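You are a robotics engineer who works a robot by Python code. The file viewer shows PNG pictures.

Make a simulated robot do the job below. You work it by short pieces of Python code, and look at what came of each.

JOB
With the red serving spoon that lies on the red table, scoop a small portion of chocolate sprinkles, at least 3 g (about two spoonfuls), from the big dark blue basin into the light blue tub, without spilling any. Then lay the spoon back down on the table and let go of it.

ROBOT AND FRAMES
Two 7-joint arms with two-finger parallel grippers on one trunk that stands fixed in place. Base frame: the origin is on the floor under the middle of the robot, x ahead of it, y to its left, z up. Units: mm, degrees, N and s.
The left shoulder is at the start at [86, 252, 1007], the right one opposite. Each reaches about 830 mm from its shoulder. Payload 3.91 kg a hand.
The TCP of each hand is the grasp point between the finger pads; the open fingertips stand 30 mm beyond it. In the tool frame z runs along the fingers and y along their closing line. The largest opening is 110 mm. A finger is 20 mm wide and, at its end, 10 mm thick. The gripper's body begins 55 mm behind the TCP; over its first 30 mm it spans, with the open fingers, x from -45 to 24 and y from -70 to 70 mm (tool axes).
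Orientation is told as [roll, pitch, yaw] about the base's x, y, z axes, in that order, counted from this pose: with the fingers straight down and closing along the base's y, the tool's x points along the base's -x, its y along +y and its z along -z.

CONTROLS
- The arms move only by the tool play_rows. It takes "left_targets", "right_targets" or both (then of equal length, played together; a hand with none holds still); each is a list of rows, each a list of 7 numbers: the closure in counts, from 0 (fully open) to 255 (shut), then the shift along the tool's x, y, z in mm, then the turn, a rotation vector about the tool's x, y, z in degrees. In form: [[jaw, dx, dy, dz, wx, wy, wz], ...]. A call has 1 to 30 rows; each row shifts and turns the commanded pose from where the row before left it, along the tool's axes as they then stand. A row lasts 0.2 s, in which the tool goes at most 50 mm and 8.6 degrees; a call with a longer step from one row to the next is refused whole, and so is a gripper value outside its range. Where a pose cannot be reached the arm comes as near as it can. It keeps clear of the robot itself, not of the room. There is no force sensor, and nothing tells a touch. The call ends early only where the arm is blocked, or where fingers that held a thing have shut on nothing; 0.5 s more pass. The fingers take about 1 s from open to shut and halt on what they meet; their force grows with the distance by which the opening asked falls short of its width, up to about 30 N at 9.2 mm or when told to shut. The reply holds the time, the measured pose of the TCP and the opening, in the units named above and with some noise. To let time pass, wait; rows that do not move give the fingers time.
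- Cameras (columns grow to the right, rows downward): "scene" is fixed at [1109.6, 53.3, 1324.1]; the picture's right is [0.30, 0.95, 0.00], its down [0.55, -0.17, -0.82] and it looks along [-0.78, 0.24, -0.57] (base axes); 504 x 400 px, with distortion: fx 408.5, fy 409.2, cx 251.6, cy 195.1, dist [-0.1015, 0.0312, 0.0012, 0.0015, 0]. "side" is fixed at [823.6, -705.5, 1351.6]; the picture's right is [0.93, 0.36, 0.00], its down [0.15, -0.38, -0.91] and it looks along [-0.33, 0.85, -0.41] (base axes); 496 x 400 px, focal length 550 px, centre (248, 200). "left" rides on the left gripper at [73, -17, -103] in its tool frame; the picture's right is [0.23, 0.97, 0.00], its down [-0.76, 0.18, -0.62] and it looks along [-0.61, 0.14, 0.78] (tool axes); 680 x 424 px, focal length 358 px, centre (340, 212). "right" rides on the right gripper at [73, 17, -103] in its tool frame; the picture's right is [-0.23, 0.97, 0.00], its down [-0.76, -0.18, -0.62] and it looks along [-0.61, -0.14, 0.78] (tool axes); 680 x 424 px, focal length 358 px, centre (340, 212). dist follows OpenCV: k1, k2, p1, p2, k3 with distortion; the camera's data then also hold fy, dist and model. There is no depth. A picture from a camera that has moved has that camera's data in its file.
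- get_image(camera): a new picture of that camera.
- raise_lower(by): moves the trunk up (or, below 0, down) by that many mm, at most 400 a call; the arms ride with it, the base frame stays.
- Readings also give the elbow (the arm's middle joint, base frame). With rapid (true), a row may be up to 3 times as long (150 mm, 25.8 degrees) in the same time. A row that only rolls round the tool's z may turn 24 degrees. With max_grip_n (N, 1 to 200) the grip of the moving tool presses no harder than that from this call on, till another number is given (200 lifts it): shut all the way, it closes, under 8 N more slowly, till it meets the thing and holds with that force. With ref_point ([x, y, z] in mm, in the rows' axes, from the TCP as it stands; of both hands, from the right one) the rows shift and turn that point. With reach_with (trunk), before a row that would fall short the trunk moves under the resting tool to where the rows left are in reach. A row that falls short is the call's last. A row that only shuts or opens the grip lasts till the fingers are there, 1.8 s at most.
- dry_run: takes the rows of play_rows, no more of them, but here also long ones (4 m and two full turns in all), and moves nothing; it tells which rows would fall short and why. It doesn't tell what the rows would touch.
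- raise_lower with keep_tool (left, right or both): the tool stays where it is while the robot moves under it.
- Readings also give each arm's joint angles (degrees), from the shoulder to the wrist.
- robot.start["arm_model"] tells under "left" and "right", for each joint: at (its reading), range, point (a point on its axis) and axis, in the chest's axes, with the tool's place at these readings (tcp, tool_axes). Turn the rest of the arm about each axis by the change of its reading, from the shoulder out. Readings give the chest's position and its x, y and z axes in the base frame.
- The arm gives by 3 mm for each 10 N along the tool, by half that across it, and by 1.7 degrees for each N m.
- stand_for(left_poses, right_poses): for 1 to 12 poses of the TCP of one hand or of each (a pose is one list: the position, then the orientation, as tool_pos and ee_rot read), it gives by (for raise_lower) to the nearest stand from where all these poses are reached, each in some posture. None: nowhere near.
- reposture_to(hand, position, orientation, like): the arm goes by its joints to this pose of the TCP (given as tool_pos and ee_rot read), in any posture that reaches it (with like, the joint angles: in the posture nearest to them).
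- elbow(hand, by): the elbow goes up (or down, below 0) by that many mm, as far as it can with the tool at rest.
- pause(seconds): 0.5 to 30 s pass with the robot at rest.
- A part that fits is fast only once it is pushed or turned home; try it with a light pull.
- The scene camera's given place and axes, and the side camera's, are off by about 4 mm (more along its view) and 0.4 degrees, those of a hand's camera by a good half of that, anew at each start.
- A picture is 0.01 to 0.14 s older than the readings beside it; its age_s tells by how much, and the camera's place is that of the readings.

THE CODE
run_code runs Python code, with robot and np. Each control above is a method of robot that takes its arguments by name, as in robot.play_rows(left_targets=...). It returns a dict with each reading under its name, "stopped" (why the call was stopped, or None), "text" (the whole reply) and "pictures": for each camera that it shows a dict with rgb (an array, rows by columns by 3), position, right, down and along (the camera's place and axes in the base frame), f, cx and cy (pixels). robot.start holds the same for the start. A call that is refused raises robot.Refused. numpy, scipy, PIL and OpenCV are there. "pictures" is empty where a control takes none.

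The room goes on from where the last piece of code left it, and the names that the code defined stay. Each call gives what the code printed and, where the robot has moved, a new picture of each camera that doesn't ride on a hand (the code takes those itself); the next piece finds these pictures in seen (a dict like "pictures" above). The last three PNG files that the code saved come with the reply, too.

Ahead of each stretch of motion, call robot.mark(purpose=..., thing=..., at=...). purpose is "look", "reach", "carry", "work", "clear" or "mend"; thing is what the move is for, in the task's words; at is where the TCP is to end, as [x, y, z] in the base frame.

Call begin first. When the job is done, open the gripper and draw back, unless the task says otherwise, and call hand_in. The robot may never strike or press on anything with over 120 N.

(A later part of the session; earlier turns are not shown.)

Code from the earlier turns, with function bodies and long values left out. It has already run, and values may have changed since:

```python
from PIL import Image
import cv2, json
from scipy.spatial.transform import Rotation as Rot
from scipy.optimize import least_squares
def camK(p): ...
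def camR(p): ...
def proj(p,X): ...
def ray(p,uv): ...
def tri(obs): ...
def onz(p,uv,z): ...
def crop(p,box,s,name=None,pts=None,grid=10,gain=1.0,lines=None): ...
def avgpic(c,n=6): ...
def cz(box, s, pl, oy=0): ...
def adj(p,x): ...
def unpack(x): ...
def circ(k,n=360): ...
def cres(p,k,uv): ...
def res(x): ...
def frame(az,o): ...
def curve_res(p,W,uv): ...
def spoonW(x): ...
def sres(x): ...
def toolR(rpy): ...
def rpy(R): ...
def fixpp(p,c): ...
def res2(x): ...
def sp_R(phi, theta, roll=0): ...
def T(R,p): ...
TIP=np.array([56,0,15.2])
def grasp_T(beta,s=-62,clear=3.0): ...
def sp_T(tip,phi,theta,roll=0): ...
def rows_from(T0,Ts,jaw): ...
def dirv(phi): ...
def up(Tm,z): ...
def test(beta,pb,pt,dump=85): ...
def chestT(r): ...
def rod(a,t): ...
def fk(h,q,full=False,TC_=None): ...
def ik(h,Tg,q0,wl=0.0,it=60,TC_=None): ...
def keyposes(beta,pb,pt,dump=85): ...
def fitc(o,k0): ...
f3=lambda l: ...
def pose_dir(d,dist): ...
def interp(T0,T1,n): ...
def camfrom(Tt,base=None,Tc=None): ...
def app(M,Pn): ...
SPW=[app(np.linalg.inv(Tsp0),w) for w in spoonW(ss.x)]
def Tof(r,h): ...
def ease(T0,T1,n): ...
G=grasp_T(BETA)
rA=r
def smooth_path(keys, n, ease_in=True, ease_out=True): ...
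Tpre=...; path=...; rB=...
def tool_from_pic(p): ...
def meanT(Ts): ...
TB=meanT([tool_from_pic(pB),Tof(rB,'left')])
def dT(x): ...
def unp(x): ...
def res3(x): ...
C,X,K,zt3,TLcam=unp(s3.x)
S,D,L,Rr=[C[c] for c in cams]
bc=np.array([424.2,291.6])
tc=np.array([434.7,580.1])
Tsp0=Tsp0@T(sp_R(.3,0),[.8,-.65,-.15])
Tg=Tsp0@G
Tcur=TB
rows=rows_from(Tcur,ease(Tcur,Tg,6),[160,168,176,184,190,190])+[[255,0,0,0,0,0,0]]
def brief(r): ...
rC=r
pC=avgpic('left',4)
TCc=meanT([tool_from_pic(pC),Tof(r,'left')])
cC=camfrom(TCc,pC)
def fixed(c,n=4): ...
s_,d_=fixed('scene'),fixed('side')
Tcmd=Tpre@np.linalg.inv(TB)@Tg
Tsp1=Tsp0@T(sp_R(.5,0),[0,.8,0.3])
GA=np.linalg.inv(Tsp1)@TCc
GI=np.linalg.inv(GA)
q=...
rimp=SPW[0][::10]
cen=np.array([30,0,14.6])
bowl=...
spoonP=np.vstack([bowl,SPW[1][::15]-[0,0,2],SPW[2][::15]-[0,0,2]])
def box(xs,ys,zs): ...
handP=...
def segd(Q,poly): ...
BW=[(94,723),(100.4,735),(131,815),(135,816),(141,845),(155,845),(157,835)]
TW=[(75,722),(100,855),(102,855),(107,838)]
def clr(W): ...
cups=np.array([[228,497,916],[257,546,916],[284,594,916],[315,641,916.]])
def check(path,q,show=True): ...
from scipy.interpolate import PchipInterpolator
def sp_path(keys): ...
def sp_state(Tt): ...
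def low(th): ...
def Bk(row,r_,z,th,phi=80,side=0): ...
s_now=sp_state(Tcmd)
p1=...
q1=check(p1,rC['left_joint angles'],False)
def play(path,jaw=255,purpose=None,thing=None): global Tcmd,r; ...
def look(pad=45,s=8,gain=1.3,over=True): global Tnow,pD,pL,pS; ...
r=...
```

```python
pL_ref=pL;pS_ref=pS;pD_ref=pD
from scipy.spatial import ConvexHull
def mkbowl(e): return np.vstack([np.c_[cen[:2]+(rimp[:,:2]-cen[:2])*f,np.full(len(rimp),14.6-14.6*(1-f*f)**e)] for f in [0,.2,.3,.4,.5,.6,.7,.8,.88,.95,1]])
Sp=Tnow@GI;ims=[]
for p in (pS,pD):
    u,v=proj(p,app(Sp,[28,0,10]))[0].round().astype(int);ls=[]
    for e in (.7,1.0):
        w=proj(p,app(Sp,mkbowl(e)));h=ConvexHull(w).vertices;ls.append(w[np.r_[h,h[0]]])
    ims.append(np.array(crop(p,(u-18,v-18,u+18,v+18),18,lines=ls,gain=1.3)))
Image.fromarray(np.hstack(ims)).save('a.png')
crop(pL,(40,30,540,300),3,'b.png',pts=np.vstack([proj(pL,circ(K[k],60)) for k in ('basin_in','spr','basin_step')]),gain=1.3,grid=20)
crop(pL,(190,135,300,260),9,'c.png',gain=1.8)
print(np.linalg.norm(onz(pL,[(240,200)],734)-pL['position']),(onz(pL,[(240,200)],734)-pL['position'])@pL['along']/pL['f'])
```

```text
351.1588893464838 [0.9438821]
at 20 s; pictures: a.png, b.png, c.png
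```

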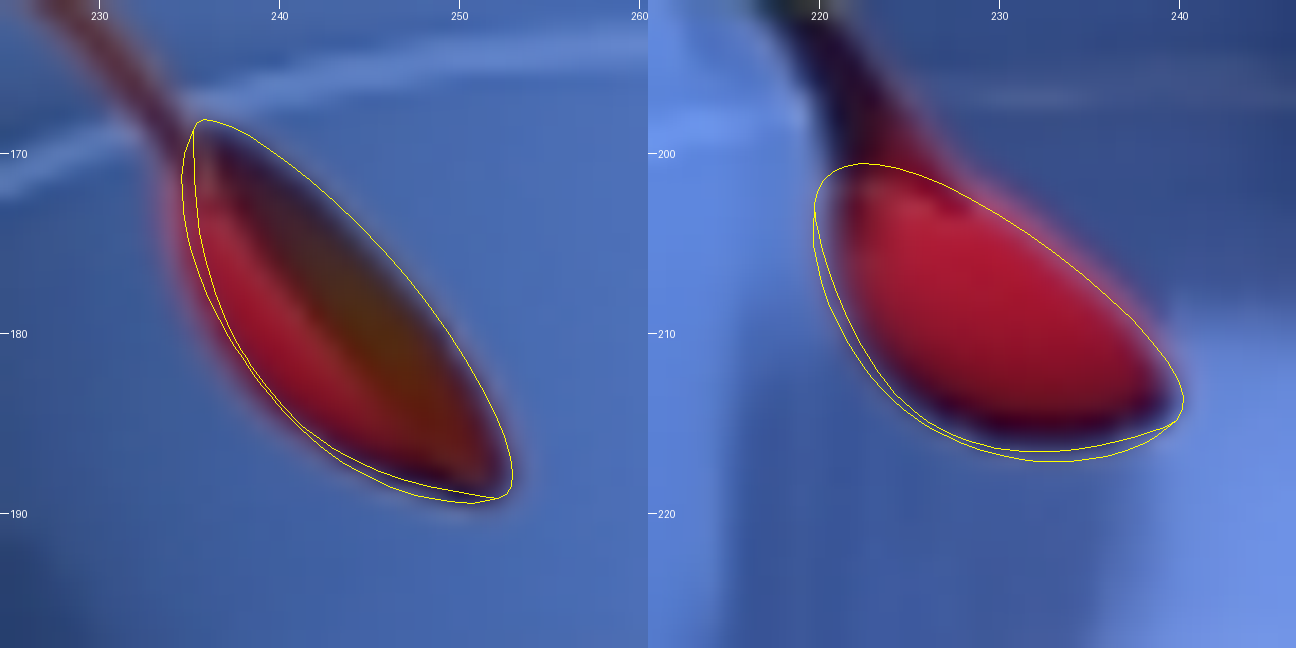

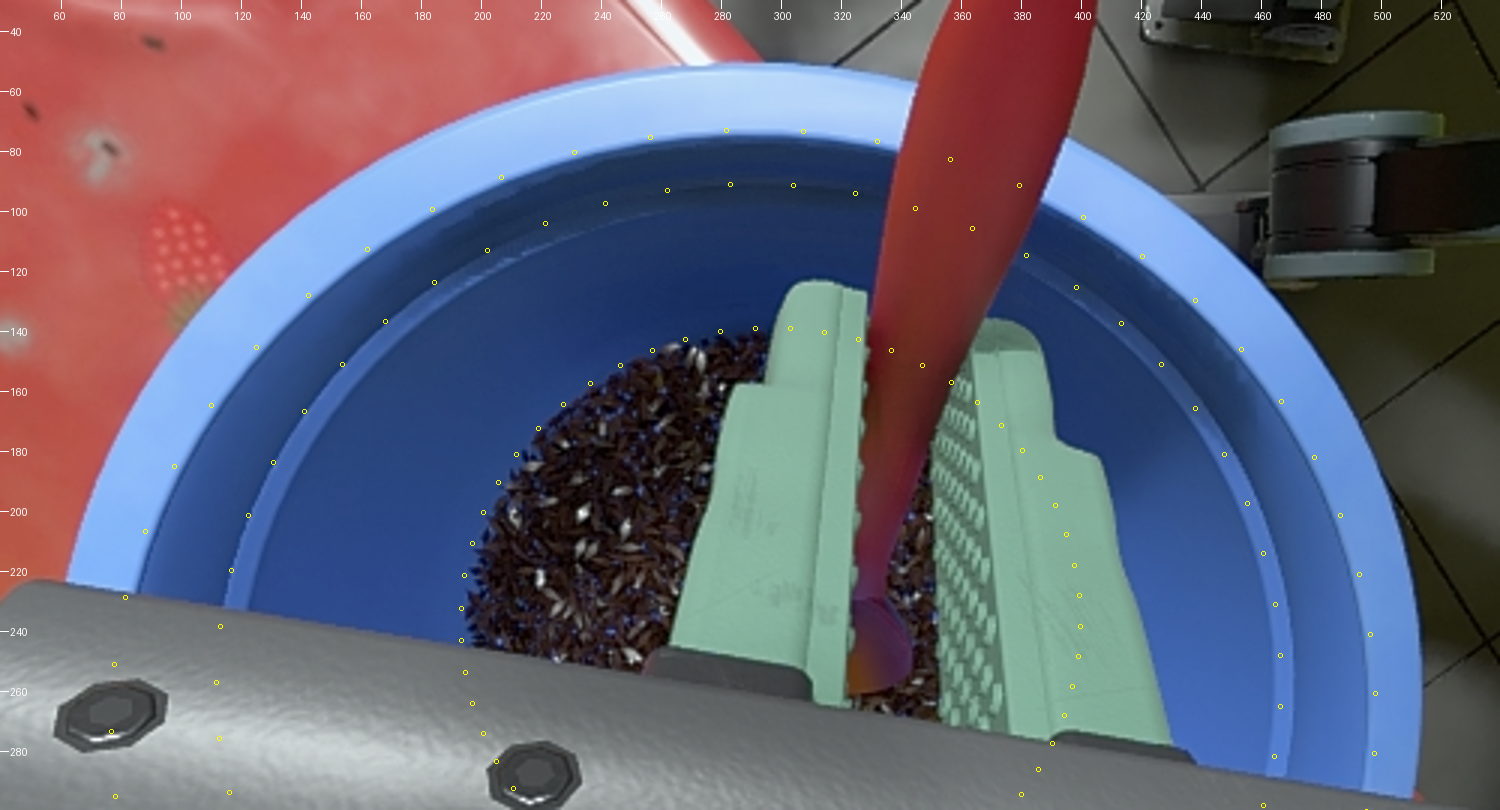

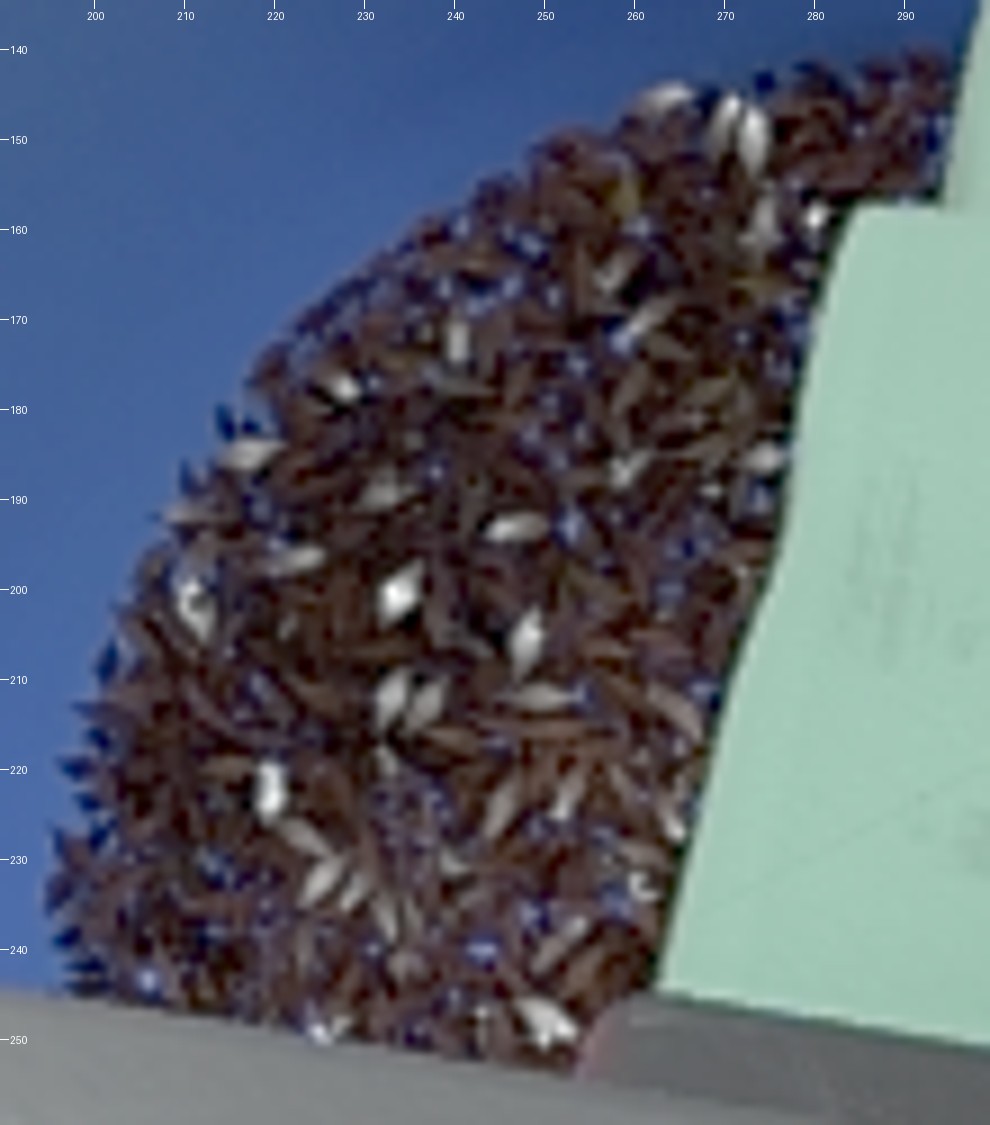

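```python
bowl=mkbowl(.95);spoonP=np.vstack([bowl,SPW[1][::15]-[0,0,2],SPW[2][::15]-[0,0,2]])
print([(t,round(float(low(t)),1)) for t in (0,10,15,20,25,30,35,40,50)])
def scoop_keys(r0,zf=725.5,phi=80,side=0):
    ks=[(0,-24,748,56),(2,-14,zf+3.5,54),(4,6,zf+low(49),49),(7,38,zf+low(41),41),(10,68,zf+low(36),36),(13,86,zf+low(31),31),(16,91,zf+1+low(20),20),(19,94,752,10),(22,94,790,3),(26,85,835,0)]
    return [Bk(r0+a,b,c,d,phi,side) for a,b,c,d in ks]
p2=sp_path([[0,*sp_state(Tcmd)]]+scoop_keys(4))
q2=check(p2,r['left_joint angles']);print(np.abs(rows_from(Tcmd,p2,255)).max(0))
def Uk(row,r_,z,th,phi=90,side=0,roll=0): return [row,*(tc+r_*dirv(phi)+side*dirv(phi+90)),z,phi,th,roll]
p3=sp_path([[0,*sp_state(p2[-1])],[4,440,395,882,81,0,0],[8,438,480,888,85,0,0],Uk(13,20,884,1),Uk(16,40,858,12),Uk(19,35,822,30),Uk(23,12,800,56),Uk(28,-8,795,84)])
q3=check(p3,q2);print(np.abs(rows_from(p2[-1],p3,255)).max(0))
```

```text
ps 196
5 tip [422. 278. 729.] th 54 spoon [ 19.8 222.5 728.6] hand [ 29. 182. 813.] q [ 129.   62. -121.  120.  108.  -49.  125.] 0.0 elb 1127.0 cups 194
6 tip [423. 287. 727.] th 52 spoon [ 18.8 214.1 726.4] hand [ 33. 180. 808.] q [ 130.   61. -122.  120.  106.  -49.  126.] 0.0 elb 1129.0 cups 196
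7 tip [425. 298. 726.] th 49 spoon [ 18.5 203.6 725.5] hand [ 37. 178. 804.] q [ 130.   61. -123.  120.  103.  -50.  129.] 0.0 elb 1131.0 cups 198
8 tip [427. 308. 726.] th 46 spoon [ 21.3 193.2 725.5] hand [ 41. 176. 800.] q [ 131.   60. -124.  120.  100.  -51.  131.] 0.0 elb 1134.0 cups 201
9 tip [429. 319. 726.] th 43 spoon [ 24.9 182.6 725.5] hand [ 45. 175. 796.] q [ 132.   59. -125.  120.   97.  -53.  133.] 0.0 elb 1136.0 cups 204
10 tip [431. 329. 727.] th 41 spoon [ 29.5 172.3 725.5] hand [ 51. 171. 793.] q [ 132.   59. -126.  120.   95.  -54.  135.] 0.0 elb 1138.0 cups 205
11 tip [433. 340. 727.] th 39 spoon [ 33.2 161.8 725.5] hand [ 57. 166. 791.] q [ 133.   59. -126.  120.   94.  -55.  135.] 0.0 elb 1139.0 cups 205
12 tip [434. 350. 727.] th 38 spoon [ 35.3 151.6 725.5] hand [ 64. 159. 789.] q [ 133.   59. -127.  120.   93.  -55.  135.] 0.0 elb 1140.0 cups 205
13 tip [436. 359. 728.] th 36 spoon [ 26.6 142.9 725.5] hand [ 69. 154. 787.] q [ 133.   59. -128.  120.   92.  -56.  136.] 0.0 elb 1140.0 cups 205
14 tip [437. 366. 728.] th 34 spoon [ 19.4 135.7 725.5] hand [ 72. 151. 785.] q [ 133.   59. -128.  120.   90.  -57.  137.] 0.0 elb 1141.0 cups 205
15 tip [438. 372. 728.] th 33 spoon [ 13.3 129.4 725.5] hand [ 73. 148. 782.] q [ 134.   58. -129.  120.   89.  -58.  137.] 0.0 elb 1142.0 cups 206
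16 tip [439. 376. 729.] th 31 spoon [  9.8 125.2 725.5] hand [ 71. 148. 780.] q [ 134.   57. -129.  120.   87.  -58.  139.] 0.0 elb 1143.0 cups 208
17 tip [440. 378. 730.] th 28 spoon [  8.3 123.  725.5] hand [ 64. 153. 776.] q [ 133.   55. -130.  120.   84.  -59.  143.] 0.0 elb 1144.0 cups 213
18 tip [440. 380. 731.] th 24 spoon [  7.6 121.2 725.7] hand [ 49. 160. 770.] q [ 133.   52. -131.  121.   81.  -61.  148.] 0.0 elb 1146.0 cups 220
19 tip [440. 381. 733.] th 20 spoon [  7.4 119.5 726.5] hand [ 36. 167. 763.] q [ 132.   49. -131.  121.   78.  -63.  153.] 0.0 elb 1147.0 cups 227
20 tip [440. 383. 737.] th 16 spoon [  8.1 117.5 729.2] hand [ 25. 173. 760.] q [ 132.   46. -132.  121.   76.  -65.  156.] 0.0 elb 1147.0 cups 234
21 tip [440. 384. 744.] th 13 spoon [  9.5 115.1 734.4] hand [ 17. 179. 759.] q [ 132.   43. -132.  121.   75.  -68.  159.] 0.0 elb 1149.0 cups 241
22 tip [441. 384. 752.] th 10 spoon [ 11.9 113.1 741.2] hand [ 12. 185. 760.] q [ 132.   41. -133.  121.   74.  -70.  162.] 0.0 elb 1151.0 cups 247
23 tip [441. 384. 763.] th 7 spoon [ 15.8 111.1 751. ] hand [ 13. 191. 765.] q [ 133.   39. -133.  121.   74.  -73.  164.] 0.0 elb 1155.0 cups 253
24 tip [441. 384. 777.] th 5 spoon [ 20.7 108.1 763.7] hand [ 17. 197. 773.] q [ 133.   38. -133.  122.   75.  -75.  165.] 0.0 elb 1160.0 cups 259
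25 tip [441. 384. 790.] th 3 spoon [ 25.4 101.  776.2] hand [ 23. 199. 782.] q [ 135.   37. -132.  122.   76.  -77.  166.] 0.0 elb 1166.0 cups 264
26 tip [440. 383. 804.] th 2 spoon [ 31.6  96.4 789.4] hand [ 31. 198. 794.] q [ 136.   36. -132.  123.   77.  -79.  166.] 0.0 elb 1173.0 cups 269
27 tip [440. 380. 818.] th 1 spoon [ 33.5  95.1 803.7] hand [ 43. 199. 806.] q [ 137.   35. -131.  124.   79.  -80.  166.] 0.0 elb 1181.0 cups 275
28 tip [439. 377. 830.] th 0 spoon [ 34.2  96.4 815.1] hand [ 52. 201. 816.] q [ 138.   35. -130.  124.   81.  -82.  166.] 0.0 elb 1187.0 cups 279
29 tip [439. 375. 835.] th 0 spoon [ 34.4  97.5 819.8] hand [ 56. 202. 821.] q [ 139.   35. -130.  124.   81.  -82.  167.] 0.0 elb 1190.0 cups 281
[255.          15.96432081   0.21488553  24.72843456   0.01819875   4.01091509   0.02310526]
0 tip [439. 377. 842.] th 0 spoon [ 38.3  95.9 826.6] hand [ 62. 200. 827.] q [ 140.   35. -130.  125.   82.  -82.  166.] 0.0 elb 1194.0 cups 283
1 tip [439. 381. 857.] th 0 spoon [ 49.   93.4 842. ] hand [ 75. 197. 843.] q [ 142.   36. -129.  125.   84.  -83.  165.] 0.0 elb 1203.0 cups 286
2 tip [440. 387. 873.] th 0 spoon [ 51.8  91.6 858. ] hand [ 89. 192. 859.] q [ 144.   38. -129.  126.   85.  -85.  163.] 0.0 elb 1211.0 cups 288
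3 tip [440. 395. 882.] th 0 spoon [ 51.3  86.9 866.8] hand [ 97. 187. 868.] q [ 146.   40. -129.  126.   86.  -85.  161.] 0.0 elb 1215.0 cups 288
4 tip [440. 409. 884.] th 0 spoon [ 43.6  75.  869.2] hand [ 99. 174. 870.] q [ 146.   42. -130.  126.   86.  -86.  160.] 0.0 elb 1215.0 cups 286
5 tip [439. 430. 886.] th 0 spoon [ 33.   56.7 871.1] hand [102. 155. 872.] q [ 148.   45. -131.  126.   85.  -86.  157.] 0.0 elb 1214.0 cups 281
6 tip [439. 456. 888.] th 0 spoon [ 27.5  38.2 872.4] hand [ 87. 131. 873.] q [ 149.   49. -133.  126.   83.  -86.  154.] 0.0 elb 1210.0 cups 275
7 tip [438. 480. 888.] th 0 spoon [ 28.4  24.  872.8] hand [ 68. 108. 874.] q [ 150.   53. -135.  125.   82.  -87.  151.] 0.0 elb 1206.0 cups 271
8 tip [437. 505. 888.] th 0 spoon [ 35.1  17.7 872.7] hand [ 49.  85. 874.] q [ 152.   57. -136.  124.   81.  -87.  148.] 0.0 elb 1200.0 cups 261
9 tip [436. 534. 887.] th 0 spoon [ 39.8  23.4 872.2] hand [ 36.  59. 873.] q [ 153.   61. -138.  122.   79.  -87.  144.] 0.0 elb 1193.0 cups 249
10 tip [436. 561. 887.] th 0 spoon [ 34.5  30.1 871.5] hand [ 28.  36. 873.] q [ 155.   64. -139.  120.   78.  -87.  140.] 0.0 elb 1186.0 cups 239
11 tip [435. 585. 885.] th 1 spoon [ 29.5  28.3 870.5] hand [ 30.  25. 872.] q [ 156.   67. -140.  117.   77.  -87.  136.] 0.0 elb 1179.0 cups 231
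12 tip [435. 600. 884.] th 1 spoon [ 27.3  25.4 869.3] hand [ 37.  18. 872.] q [ 156.   69. -141.  116.   76.  -87.  133.] 0.0 elb 1174.0 cups 227
13 tip [435. 610. 879.] th 3 spoon [ 27.9  23.  865. ] hand [ 44.  16. 871.] q [ 157.   72. -141.  115.   77.  -86.  130.] 0.0 elb 1168.0 cups 222
14 tip [435. 617. 869.] th 7 spoon [ 30.5  22.2 856.9] hand [ 50.  17. 871.] q [ 158.   75. -140.  112.   79.  -85.  125.] 0.0 elb 1160.0 cups 215
15 tip [435. 620. 858.] th 12 spoon [ 34.2  22.9 848. ] hand [ 53.  18. 870.] q [ 159.   77. -140.  110.   82.  -84.  121.] 0.0 elb 1153.0 cups 211
16 tip [435. 619. 846.] th 17 spoon [ 37.8  23.8 838. ] hand [ 53.  19. 870.] q [ 159.   79. -139.  108.   86.  -82.  116.] 0.0 elb 1146.0 cups 206
17 tip [435. 618. 833.] th 24 spoon [ 42.8  25.5 826.9] hand [ 55.  20. 870.] q [ 159.   81. -138.  104.   92.  -81.  110.] 0.0 elb 1139.0 cups 202
18 tip [435. 615. 822.] th 30 spoon [ 50.7  30.3 818.3] hand [ 58.  23. 871.] q [ 159.   83. -137.  100.   98.  -80.  105.] 0.0 elb 1134.0 cups 199
19 tip [435. 611. 815.] th 36 spoon [ 60.4  37.2 812.5] hand [ 63.  29. 874.] q [ 159.   84. -137.   96.  104.  -80.   99.] 0.0 elb 1131.0 cups 196
20 tip [435. 605. 808.] th 43 spoon [ 69.9  44.1 807.1] hand [ 68.  35. 878.] q [ 158.   84. -136.   91.  112.  -81.   93.] 0.0 elb 1129.0 cups 193
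21 tip [435. 598. 803.] th 50 spoon [ 79.1  50.8 802.5] hand [ 74.  42. 882.] q [ 157.   84. -136.   86.  119.  -82.   87.] 0.0 elb 1129.0 cups 190
22 tip [435. 592. 800.] th 56 spoon [ 88.7  57.9 799.6] hand [ 82.  50. 886.] q [ 155.   83. -136.   81.  127.  -83.   81.] 0.0 elb 1130.0 cups 184
23 tip [435. 587. 798.] th 63 spoon [ 99.3  66.  798. ] hand [ 92.  59. 891.] q [ 152.   81. -136.   74.  136.  -86.   75.] 0.0 elb 1131.0 cups 178
24 tip [435. 582. 797.] th 70 spoon [107.7  68.3 796.7] hand [103.  69. 896.] q [ 147.   79. -137.   66.  146.  -91.   67.] 0.0 elb 1132.0 cups 170
25 tip [435. 577. 796.] th 77 spoon [107.   67.5 795.7] hand [113.  76. 899.] q [ 141.   75. -137.   57.  156.  -96.   61.] 0.0 elb 1129.0 cups 162
26 tip [435. 573. 795.] th 82 spoon [106.4  66.7 795.1] hand [120.  73. 901.] q [ 135.   72. -137.   49.  164. -102.   56.] 0.0 elb 1122.0 cups 154
27 tip [435. 572. 795.] th 84 spoon [106.1  66.3 794.9] hand [123.  69. 901.] q [ 129.   72. -131.   46.  164. -104.   56.] 0.0 elb 1114.0 cups 149
[255.          25.53784856   1.42798601  12.27178821   0.56057554   7.42645227   1.19547094]
at 20 s; pictures: none, as the robot has not moved
```

```python
def scoop_keys(r0,zf=725.5,phi=80,side=0):
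    ks=[(0,-24,748,56),(2,-14,zf+3.5,54),(4,6,zf+low(49),49),(7,38,zf+low(41),41),(10,68,zf+low(36),36),(13,87,zf+low(31),31),(16,92,zf+1+low(20),20),(19,95,752,12),(22,94,790,4),(26,85,835,0)]
    return [Bk(r0+a,b,c,d,phi,side) for a,b,c,d in ks]
p2=sp_path([[0,*sp_state(Tcmd)]]+scoop_keys(4))
print(min(clr(app(t,handP))[0] for t in p2))
play(p2,purpose='work',thing='scoop chocolate sprinkles from the big dark blue basin')
look(pad=30,s=12,over=False)
crop(pL,(280,180,400,290),8,'c.png',gain=1.6,lines=[proj(pL,app(Tnow@GI,SPW[0]))])
```

```text
19.075379335354143
{'stopped': None, 'time_s': 26.3, 'left_tool_pos': [417.2, 247.5, 853.2], 'left_ee_rot': [-0.1, -25.3, 79.6], 'left_opening': 12.1, 'left_joint angles': [129.5, 39.6, -118.9, 123.9, 77.1, -91.4, 164.3], 'left_elbow': [341.8, 445.5, 1147.5], "left joints allow a turn about the tool's z of": [340.0, -10.0], 'chest position': [51.8, -0.5, 1121.2]}
cmd [415.8 247.3 852.5] [ -0.2 -25.3  79.7]
spoon [440.9 375.5 835.4  80.    0.    0. ]
at 27 s; pictures: scene, side, a.png, b.png, c.png
```

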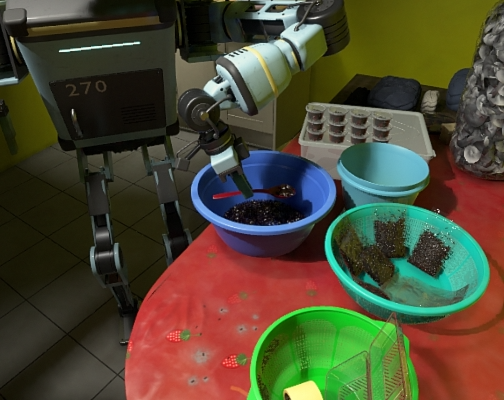

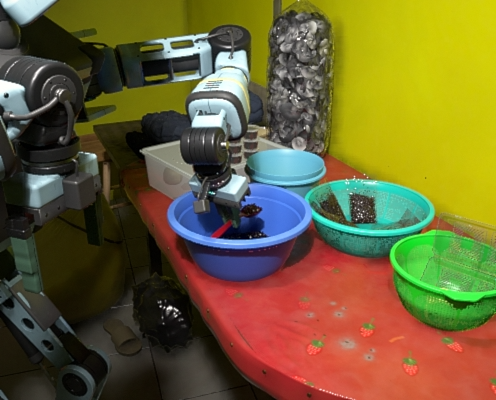

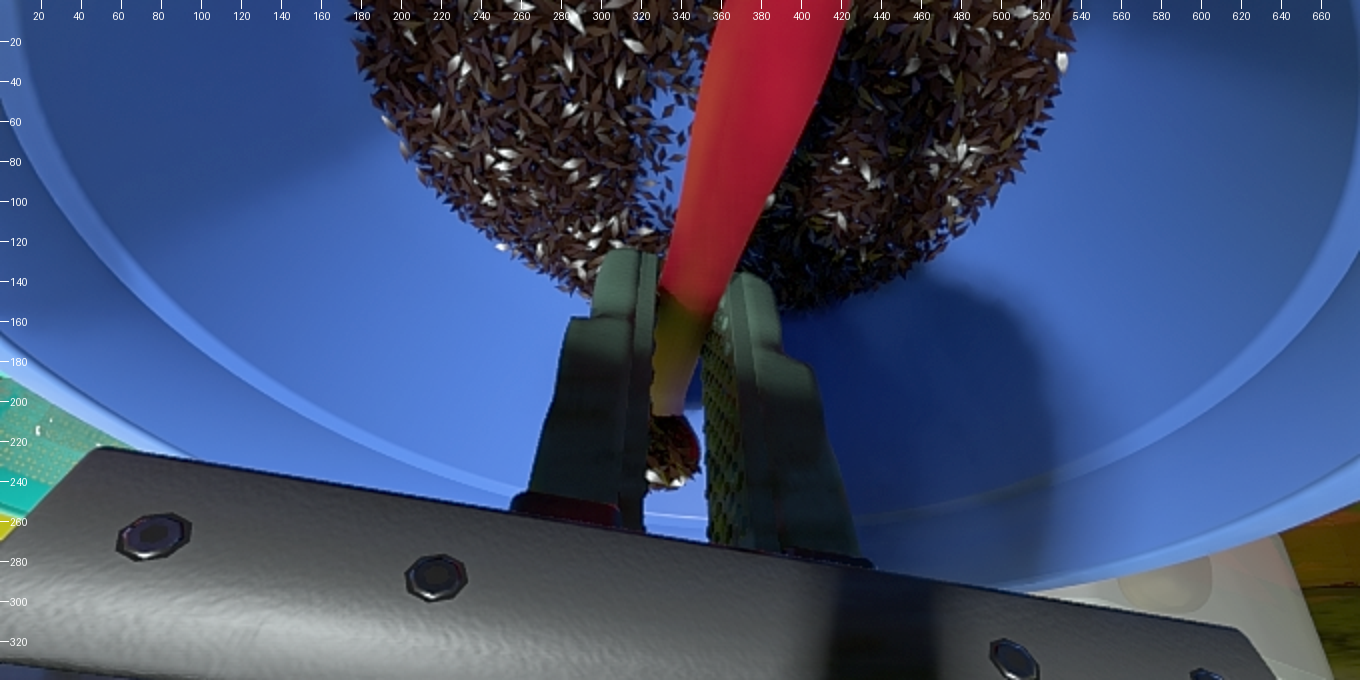

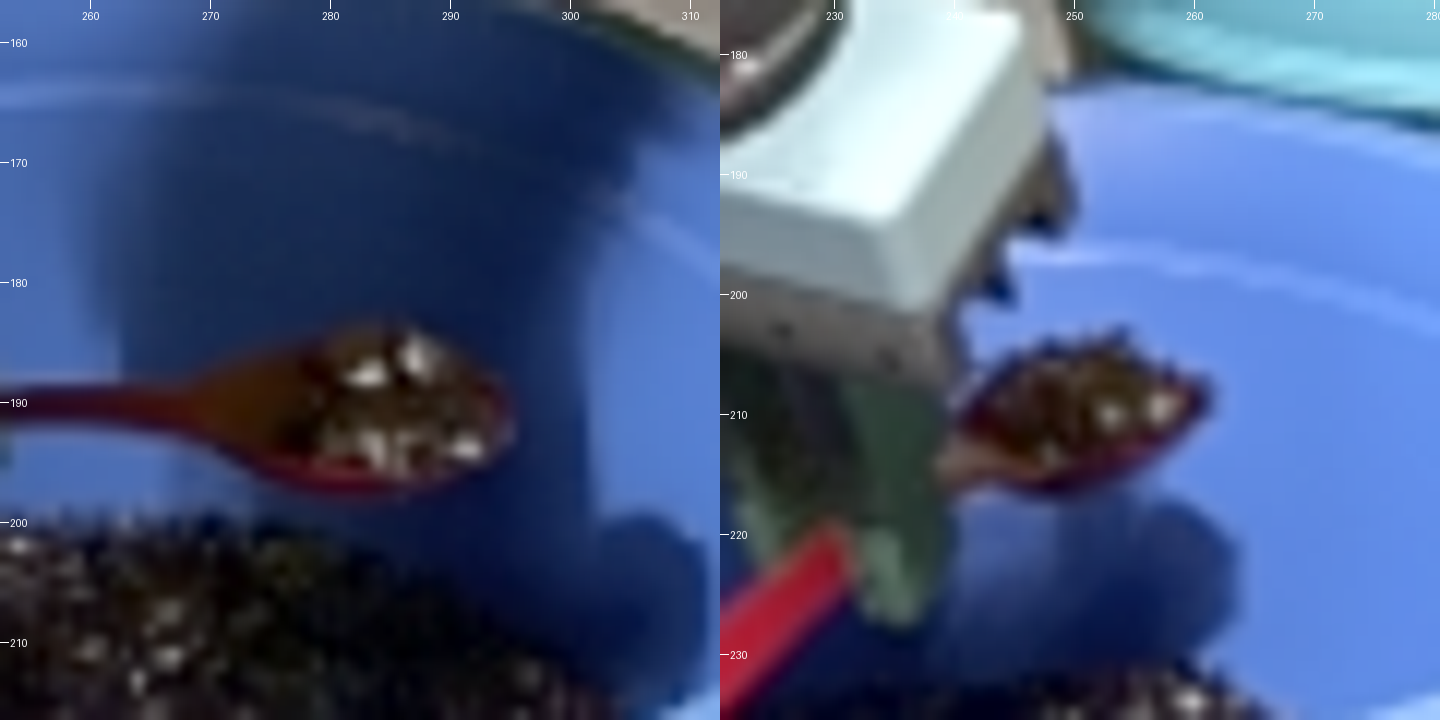

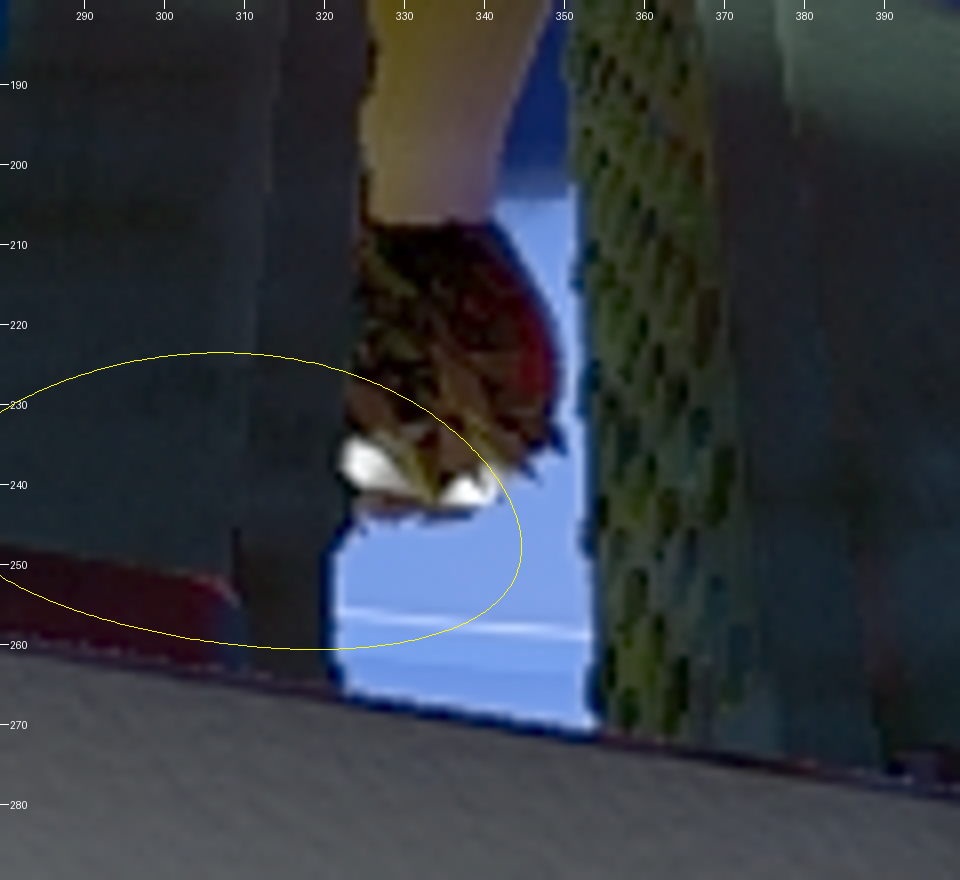

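```python
pL1,pS1,pD1=pL,pS,pD
GI0=GI.copy()
def piv(a,dx=0,dz=0,c=np.array([-63,0,12.])):
    R=sp_R(0,a);return GI0@T(R,c-R@c+[dx,0,dz])
feat=np.array([[0,9.9,13.4],[30,22.4,14.7]])
for a in (0,6,8,10,12,14):
    Sp=Tnow@piv(a);print(a,proj(pL,app(Sp,feat)).round(1).ravel(),proj(pS,app(Sp,[TIP,[-122,0,2]])).round(1).ravel(),proj(pD,app(Sp,[[-122,0,2]])).round(1).ravel())
Sp=Tnow@piv(11)
crop(pS,(185,140,340,240),8,'a.png',lines=[proj(pS,app(Sp,w)) for w in SPW],pts=proj(pS,circ(K['basin_in'],50)),gain=1.3)
crop(pD,(160,170,320,260),8,'b.png',lines=[proj(pD,app(Sp,w)) for w in SPW],pts=proj(pD,circ(K['basin_in'],50)),gain=1.3)
crop(pL,(0,0,680,300),2,'c.png',lines=[proj(pL,app(Sp,w)) for w in SPW],pts=np.vstack([proj(pL,circ(K[k],90)[:45]) for k in ('basin_in','spr','basin_step')]),gain=1.3,grid=20)
def shift(a,b,box):
    x0,y0,x1,y1=box;f=lambda p:(p['rgb'][y0:y1,x0:x1,2].astype(np.float32))
    w=np.eye(2,3,dtype=np.float32)
    try: cc,w=cv2.findTransformECC(f(a),f(b),w,cv2.MOTION_TRANSLATION,(3,100,1e-5),None,1);return round(cc,2),w[:,2].round(2)
    except Exception as e: return None
print(shift(pS_ref,pS,(186,180,200,205)),shift(pS_ref,pS,(322,180,340,205)),shift(pS_ref,pS,(240,226,290,238)),shift(pD_ref,pD,(162,200,180,230)),shift(pD_ref,pD,(295,210,312,235)))
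```

```text
0 [332.9 229.  343.3 252.1] [302.  185.3 220.6 196.2] [216.6 235.2]
6 [334.3 218.2 344.9 237.7] [301.5 190.  220.1 193.8] [216.4 232.7]
8 [334.8 214.6 345.4 232.9] [301.2 191.6 220.  193. ] [216.3 231.8]
10 [335.3 210.9 346.  228.2] [300.8 193.1 220.  192.2] [216.3 230.9]
12 [335.8 207.2 346.7 223.4] [300.4 194.7 220.  191.4] [216.3 230. ]
14 [336.4 203.5 347.4 218.6] [299.9 196.2 220.  190.6] [216.3 229. ]
(1.0, array([-0.03,  0.16], dtype=float32)) (1.0, array([ 0.09, -0.25], dtype=float32)) (1.0, array([-0.02, -0.01], dtype=float32)) (1.0, array([-0.02,  0.01], dtype=float32)) (1.0, array([ 0.04, -0.03], dtype=float32))
at 27 s; pictures: a.png, b.png, c.png
```

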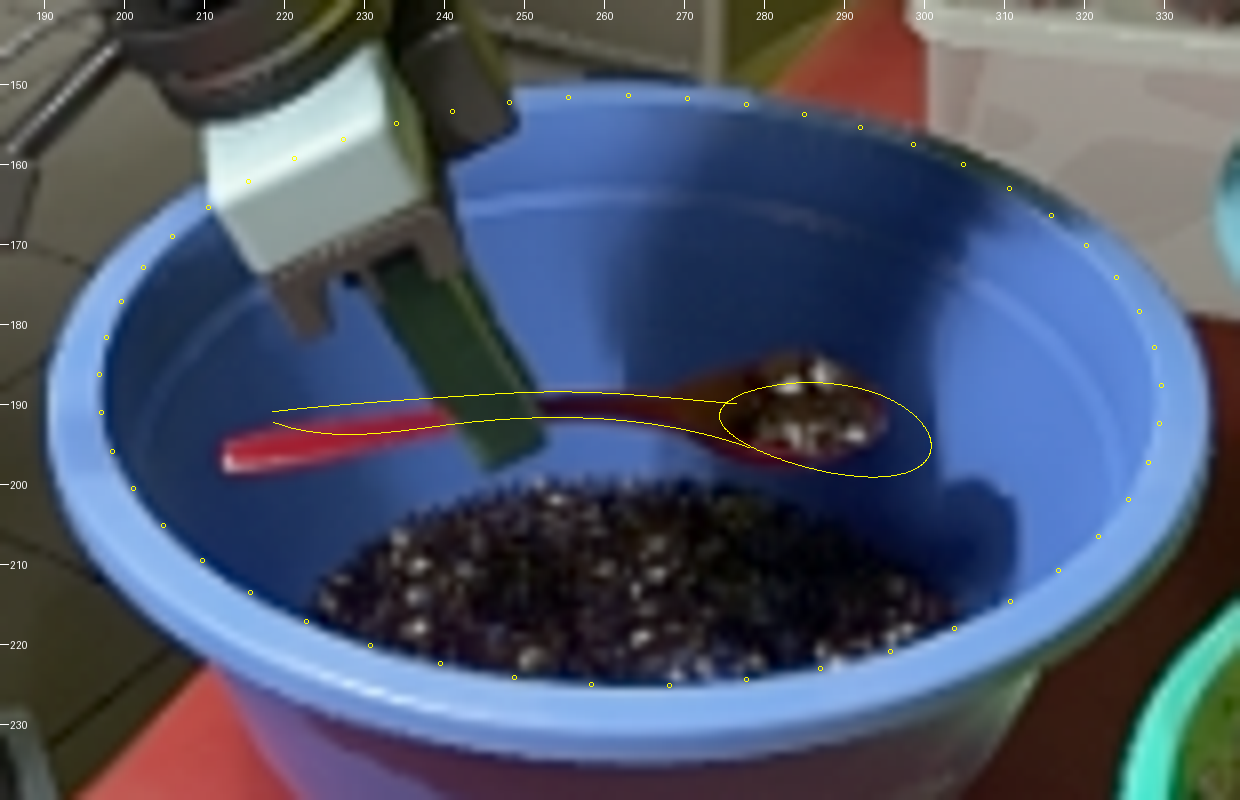

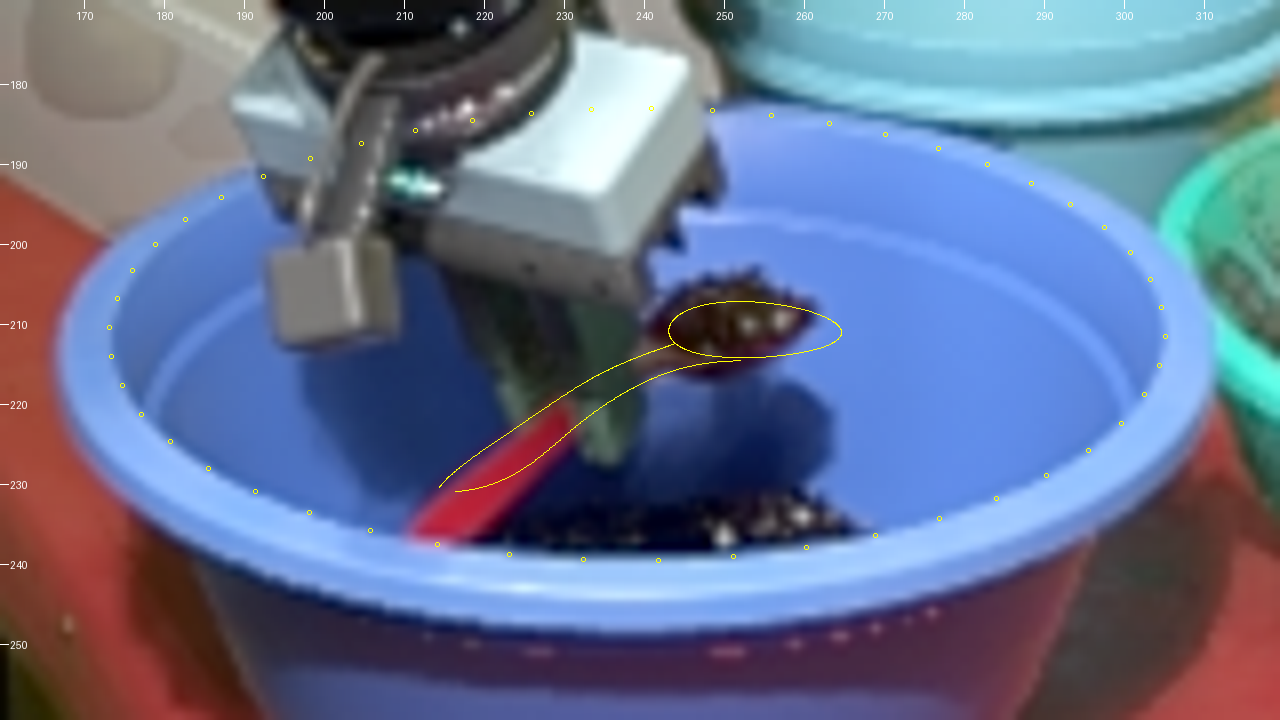

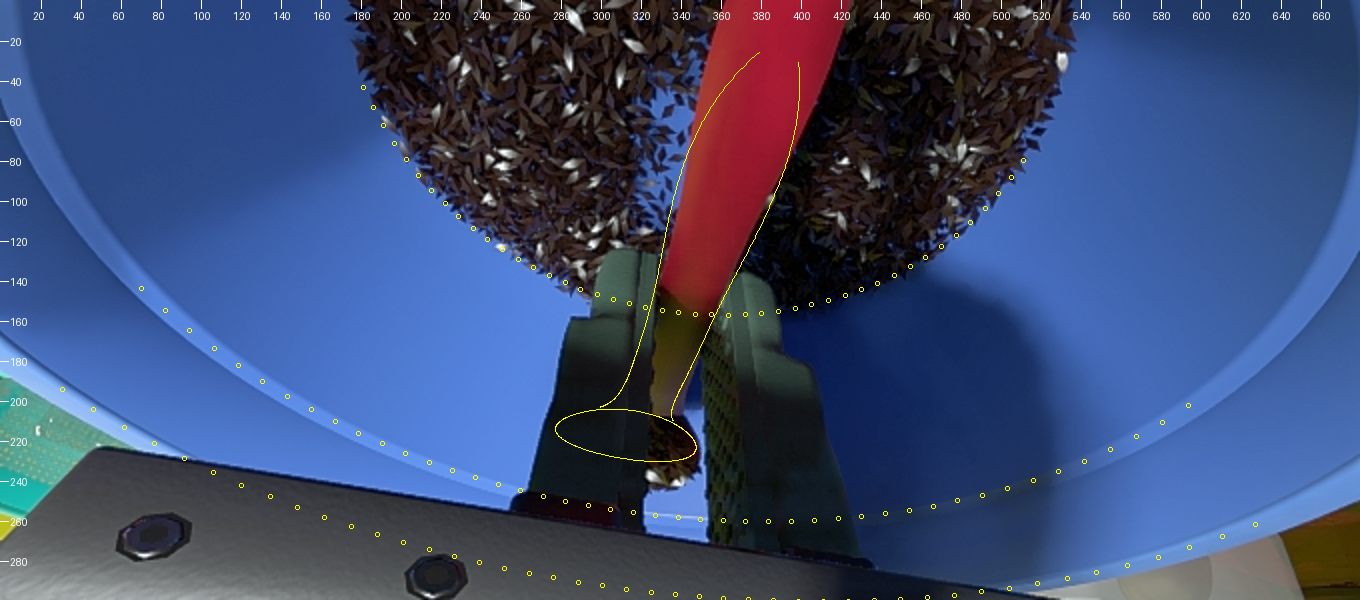

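```python
# features in the hand camera before/after, and fixed cameras now
rimS=cz((253,157),12,[(250,350),(300,333),(350,322),(450,345),(495,385),(513,420),(490,460),(430,485),(330,478),(260,455)])
uS,vS=proj(pS,app(Tnow@GI0,[15,0,14]))[0].round().astype(int);print(uS-30,vS-30)
rimL=cz((280,180),8,[(500,225),(525,265),(547,320),(557,375),(553,410)])
def fitres(x):
    Gi=piv(*x[:3])@T(sp_R(x[3],0),[0,x[3]*np.pi/180*50,0]);Sp=Tnow@Gi
    r_=list(curve_res(pS,app(Sp,SPW[0]),rimS)/.7)+list(curve_res(pL,app(Sp,SPW[0]),rimL)/1.5)
    r_+=list((proj(pS,app(Sp,[-122.5,0,2]))[0]-(212.4,196.6))/.5)
    r_+=list((proj(pL,app(Sp,[0,9.9,13.4]))[0]-np.array([340.8,207.3])+[1.5,1])/1)
    return np.array(r_)
sf=least_squares(fitres,[3,-14,0,0]);print(sf.x.round(2),sf.fun.round(1))
x=sf.x;GI1=piv(*x[:3])@T(sp_R(x[3],0),[0,x[3]*np.pi/180*50,0])
print('tip in tool',app(GI0,TIP),app(GI1,TIP))
for i,t in enumerate(p2[4:24]):
    W=app(t@GI1,bowl);tp=app(t@GI1,TIP)[0];print(i+4,'r',np.linalg.norm(tp[:2]-bc).round(1),'tipz',tp[2].round(1),'low',W[:,2].min().round(1))
Sp=Tnow@GI1
a=crop(pS,(205,170,305,210),12,lines=[proj(pS,app(Sp,w)) for w in SPW],gain=1.3);b=crop(pD,(190,195,290,245),12,lines=[proj(pD,app(Sp,w)) for w in SPW],gain=1.3)
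Image.fromarray(np.vstack([a,b])).save('a.png')
crop(pL,(260,0,460,260),4,'b.png',lines=[proj(pL,app(Sp,w)) for w in SPW],gain=1.4,grid=20)
def ortho(p,z,c=None,R_=110,res=.4):
    c=bc if c is None else c
    g=np.arange(-R_,R_,res);xx,yy=np.meshgrid(g,g)
    W=np.c_[c[0]+xx.ravel(),c[1]-yy.ravel(),np.full(xx.size,z)]
    Xc=(W-p['position'])@camR(p).T;uv=(Xc[:,:2]/Xc[:,2:]*p['f']+[p['cx'],p['cy']]).astype(np.float32).reshape(len(g),len(g),2)
    return cv2.remap(p['rgb'],uv[...,0],uv[...,1],cv2.INTER_CUBIC)
gm=lambda a,g=1.7:(255*(a/255.)**(1/g)).astype(np.uint8)
Image.fromarray(gm(np.vstack([np.hstack([ortho(L,733),ortho(C['A'],733)]),np.hstack([ortho(pL_ref,733),ortho(pL1,733)])]))).save('c.png')
```

```text
253 157
[  3.1  -16.06  -3.29  -0.67] [-0.5 -1.  -1.7 -0.7  0.3 -0.6 -1.1 -1.5 -0.6  0.4 -1.4 -0.4  0.7  0.8  0.1  0.6 -0.1 -0.4 -0.5]
tip in tool [[-110.22243165    0.35424506   71.34256169]] [[-91.54919255  -0.96598142  73.29341851]]
4 r 37.8 tipz 743.6 low 743.3
5 r 31.3 tipz 736.3 low 735.9
6 r 22.5 tipz 733.5 low 733.1
7 r 11.9 tipz 731.7 low 731.3
8 r 2.0 tipz 731.0 low 730.5
9 r 9.1 tipz 730.4 low 729.8
10 r 19.5 tipz 729.9 low 729.1
11 r 30.1 tipz 729.6 low 728.6
12 r 40.4 tipz 729.4 low 728.1
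13 r 49.3 tipz 729.2 low 727.7
14 r 57.1 tipz 729.1 low 727.2
15 r 63.9 tipz 728.9 low 726.8
16 r 68.2 tipz 728.8 low 726.2
17 r 70.5 tipz 728.7 low 725.3
18 r 72.1 tipz 728.8 low 724.2
19 r 73.6 tipz 729.7 low 723.9
20 r 75.1 tipz 732.9 low 726.1
21 r 76.5 tipz 738.6 low 730.9
22 r 77.3 tipz 745.8 low 737.1
23 r 77.5 tipz 755.8 low 745.9
at 27 s; pictures: a.png, b.png, c.png
```

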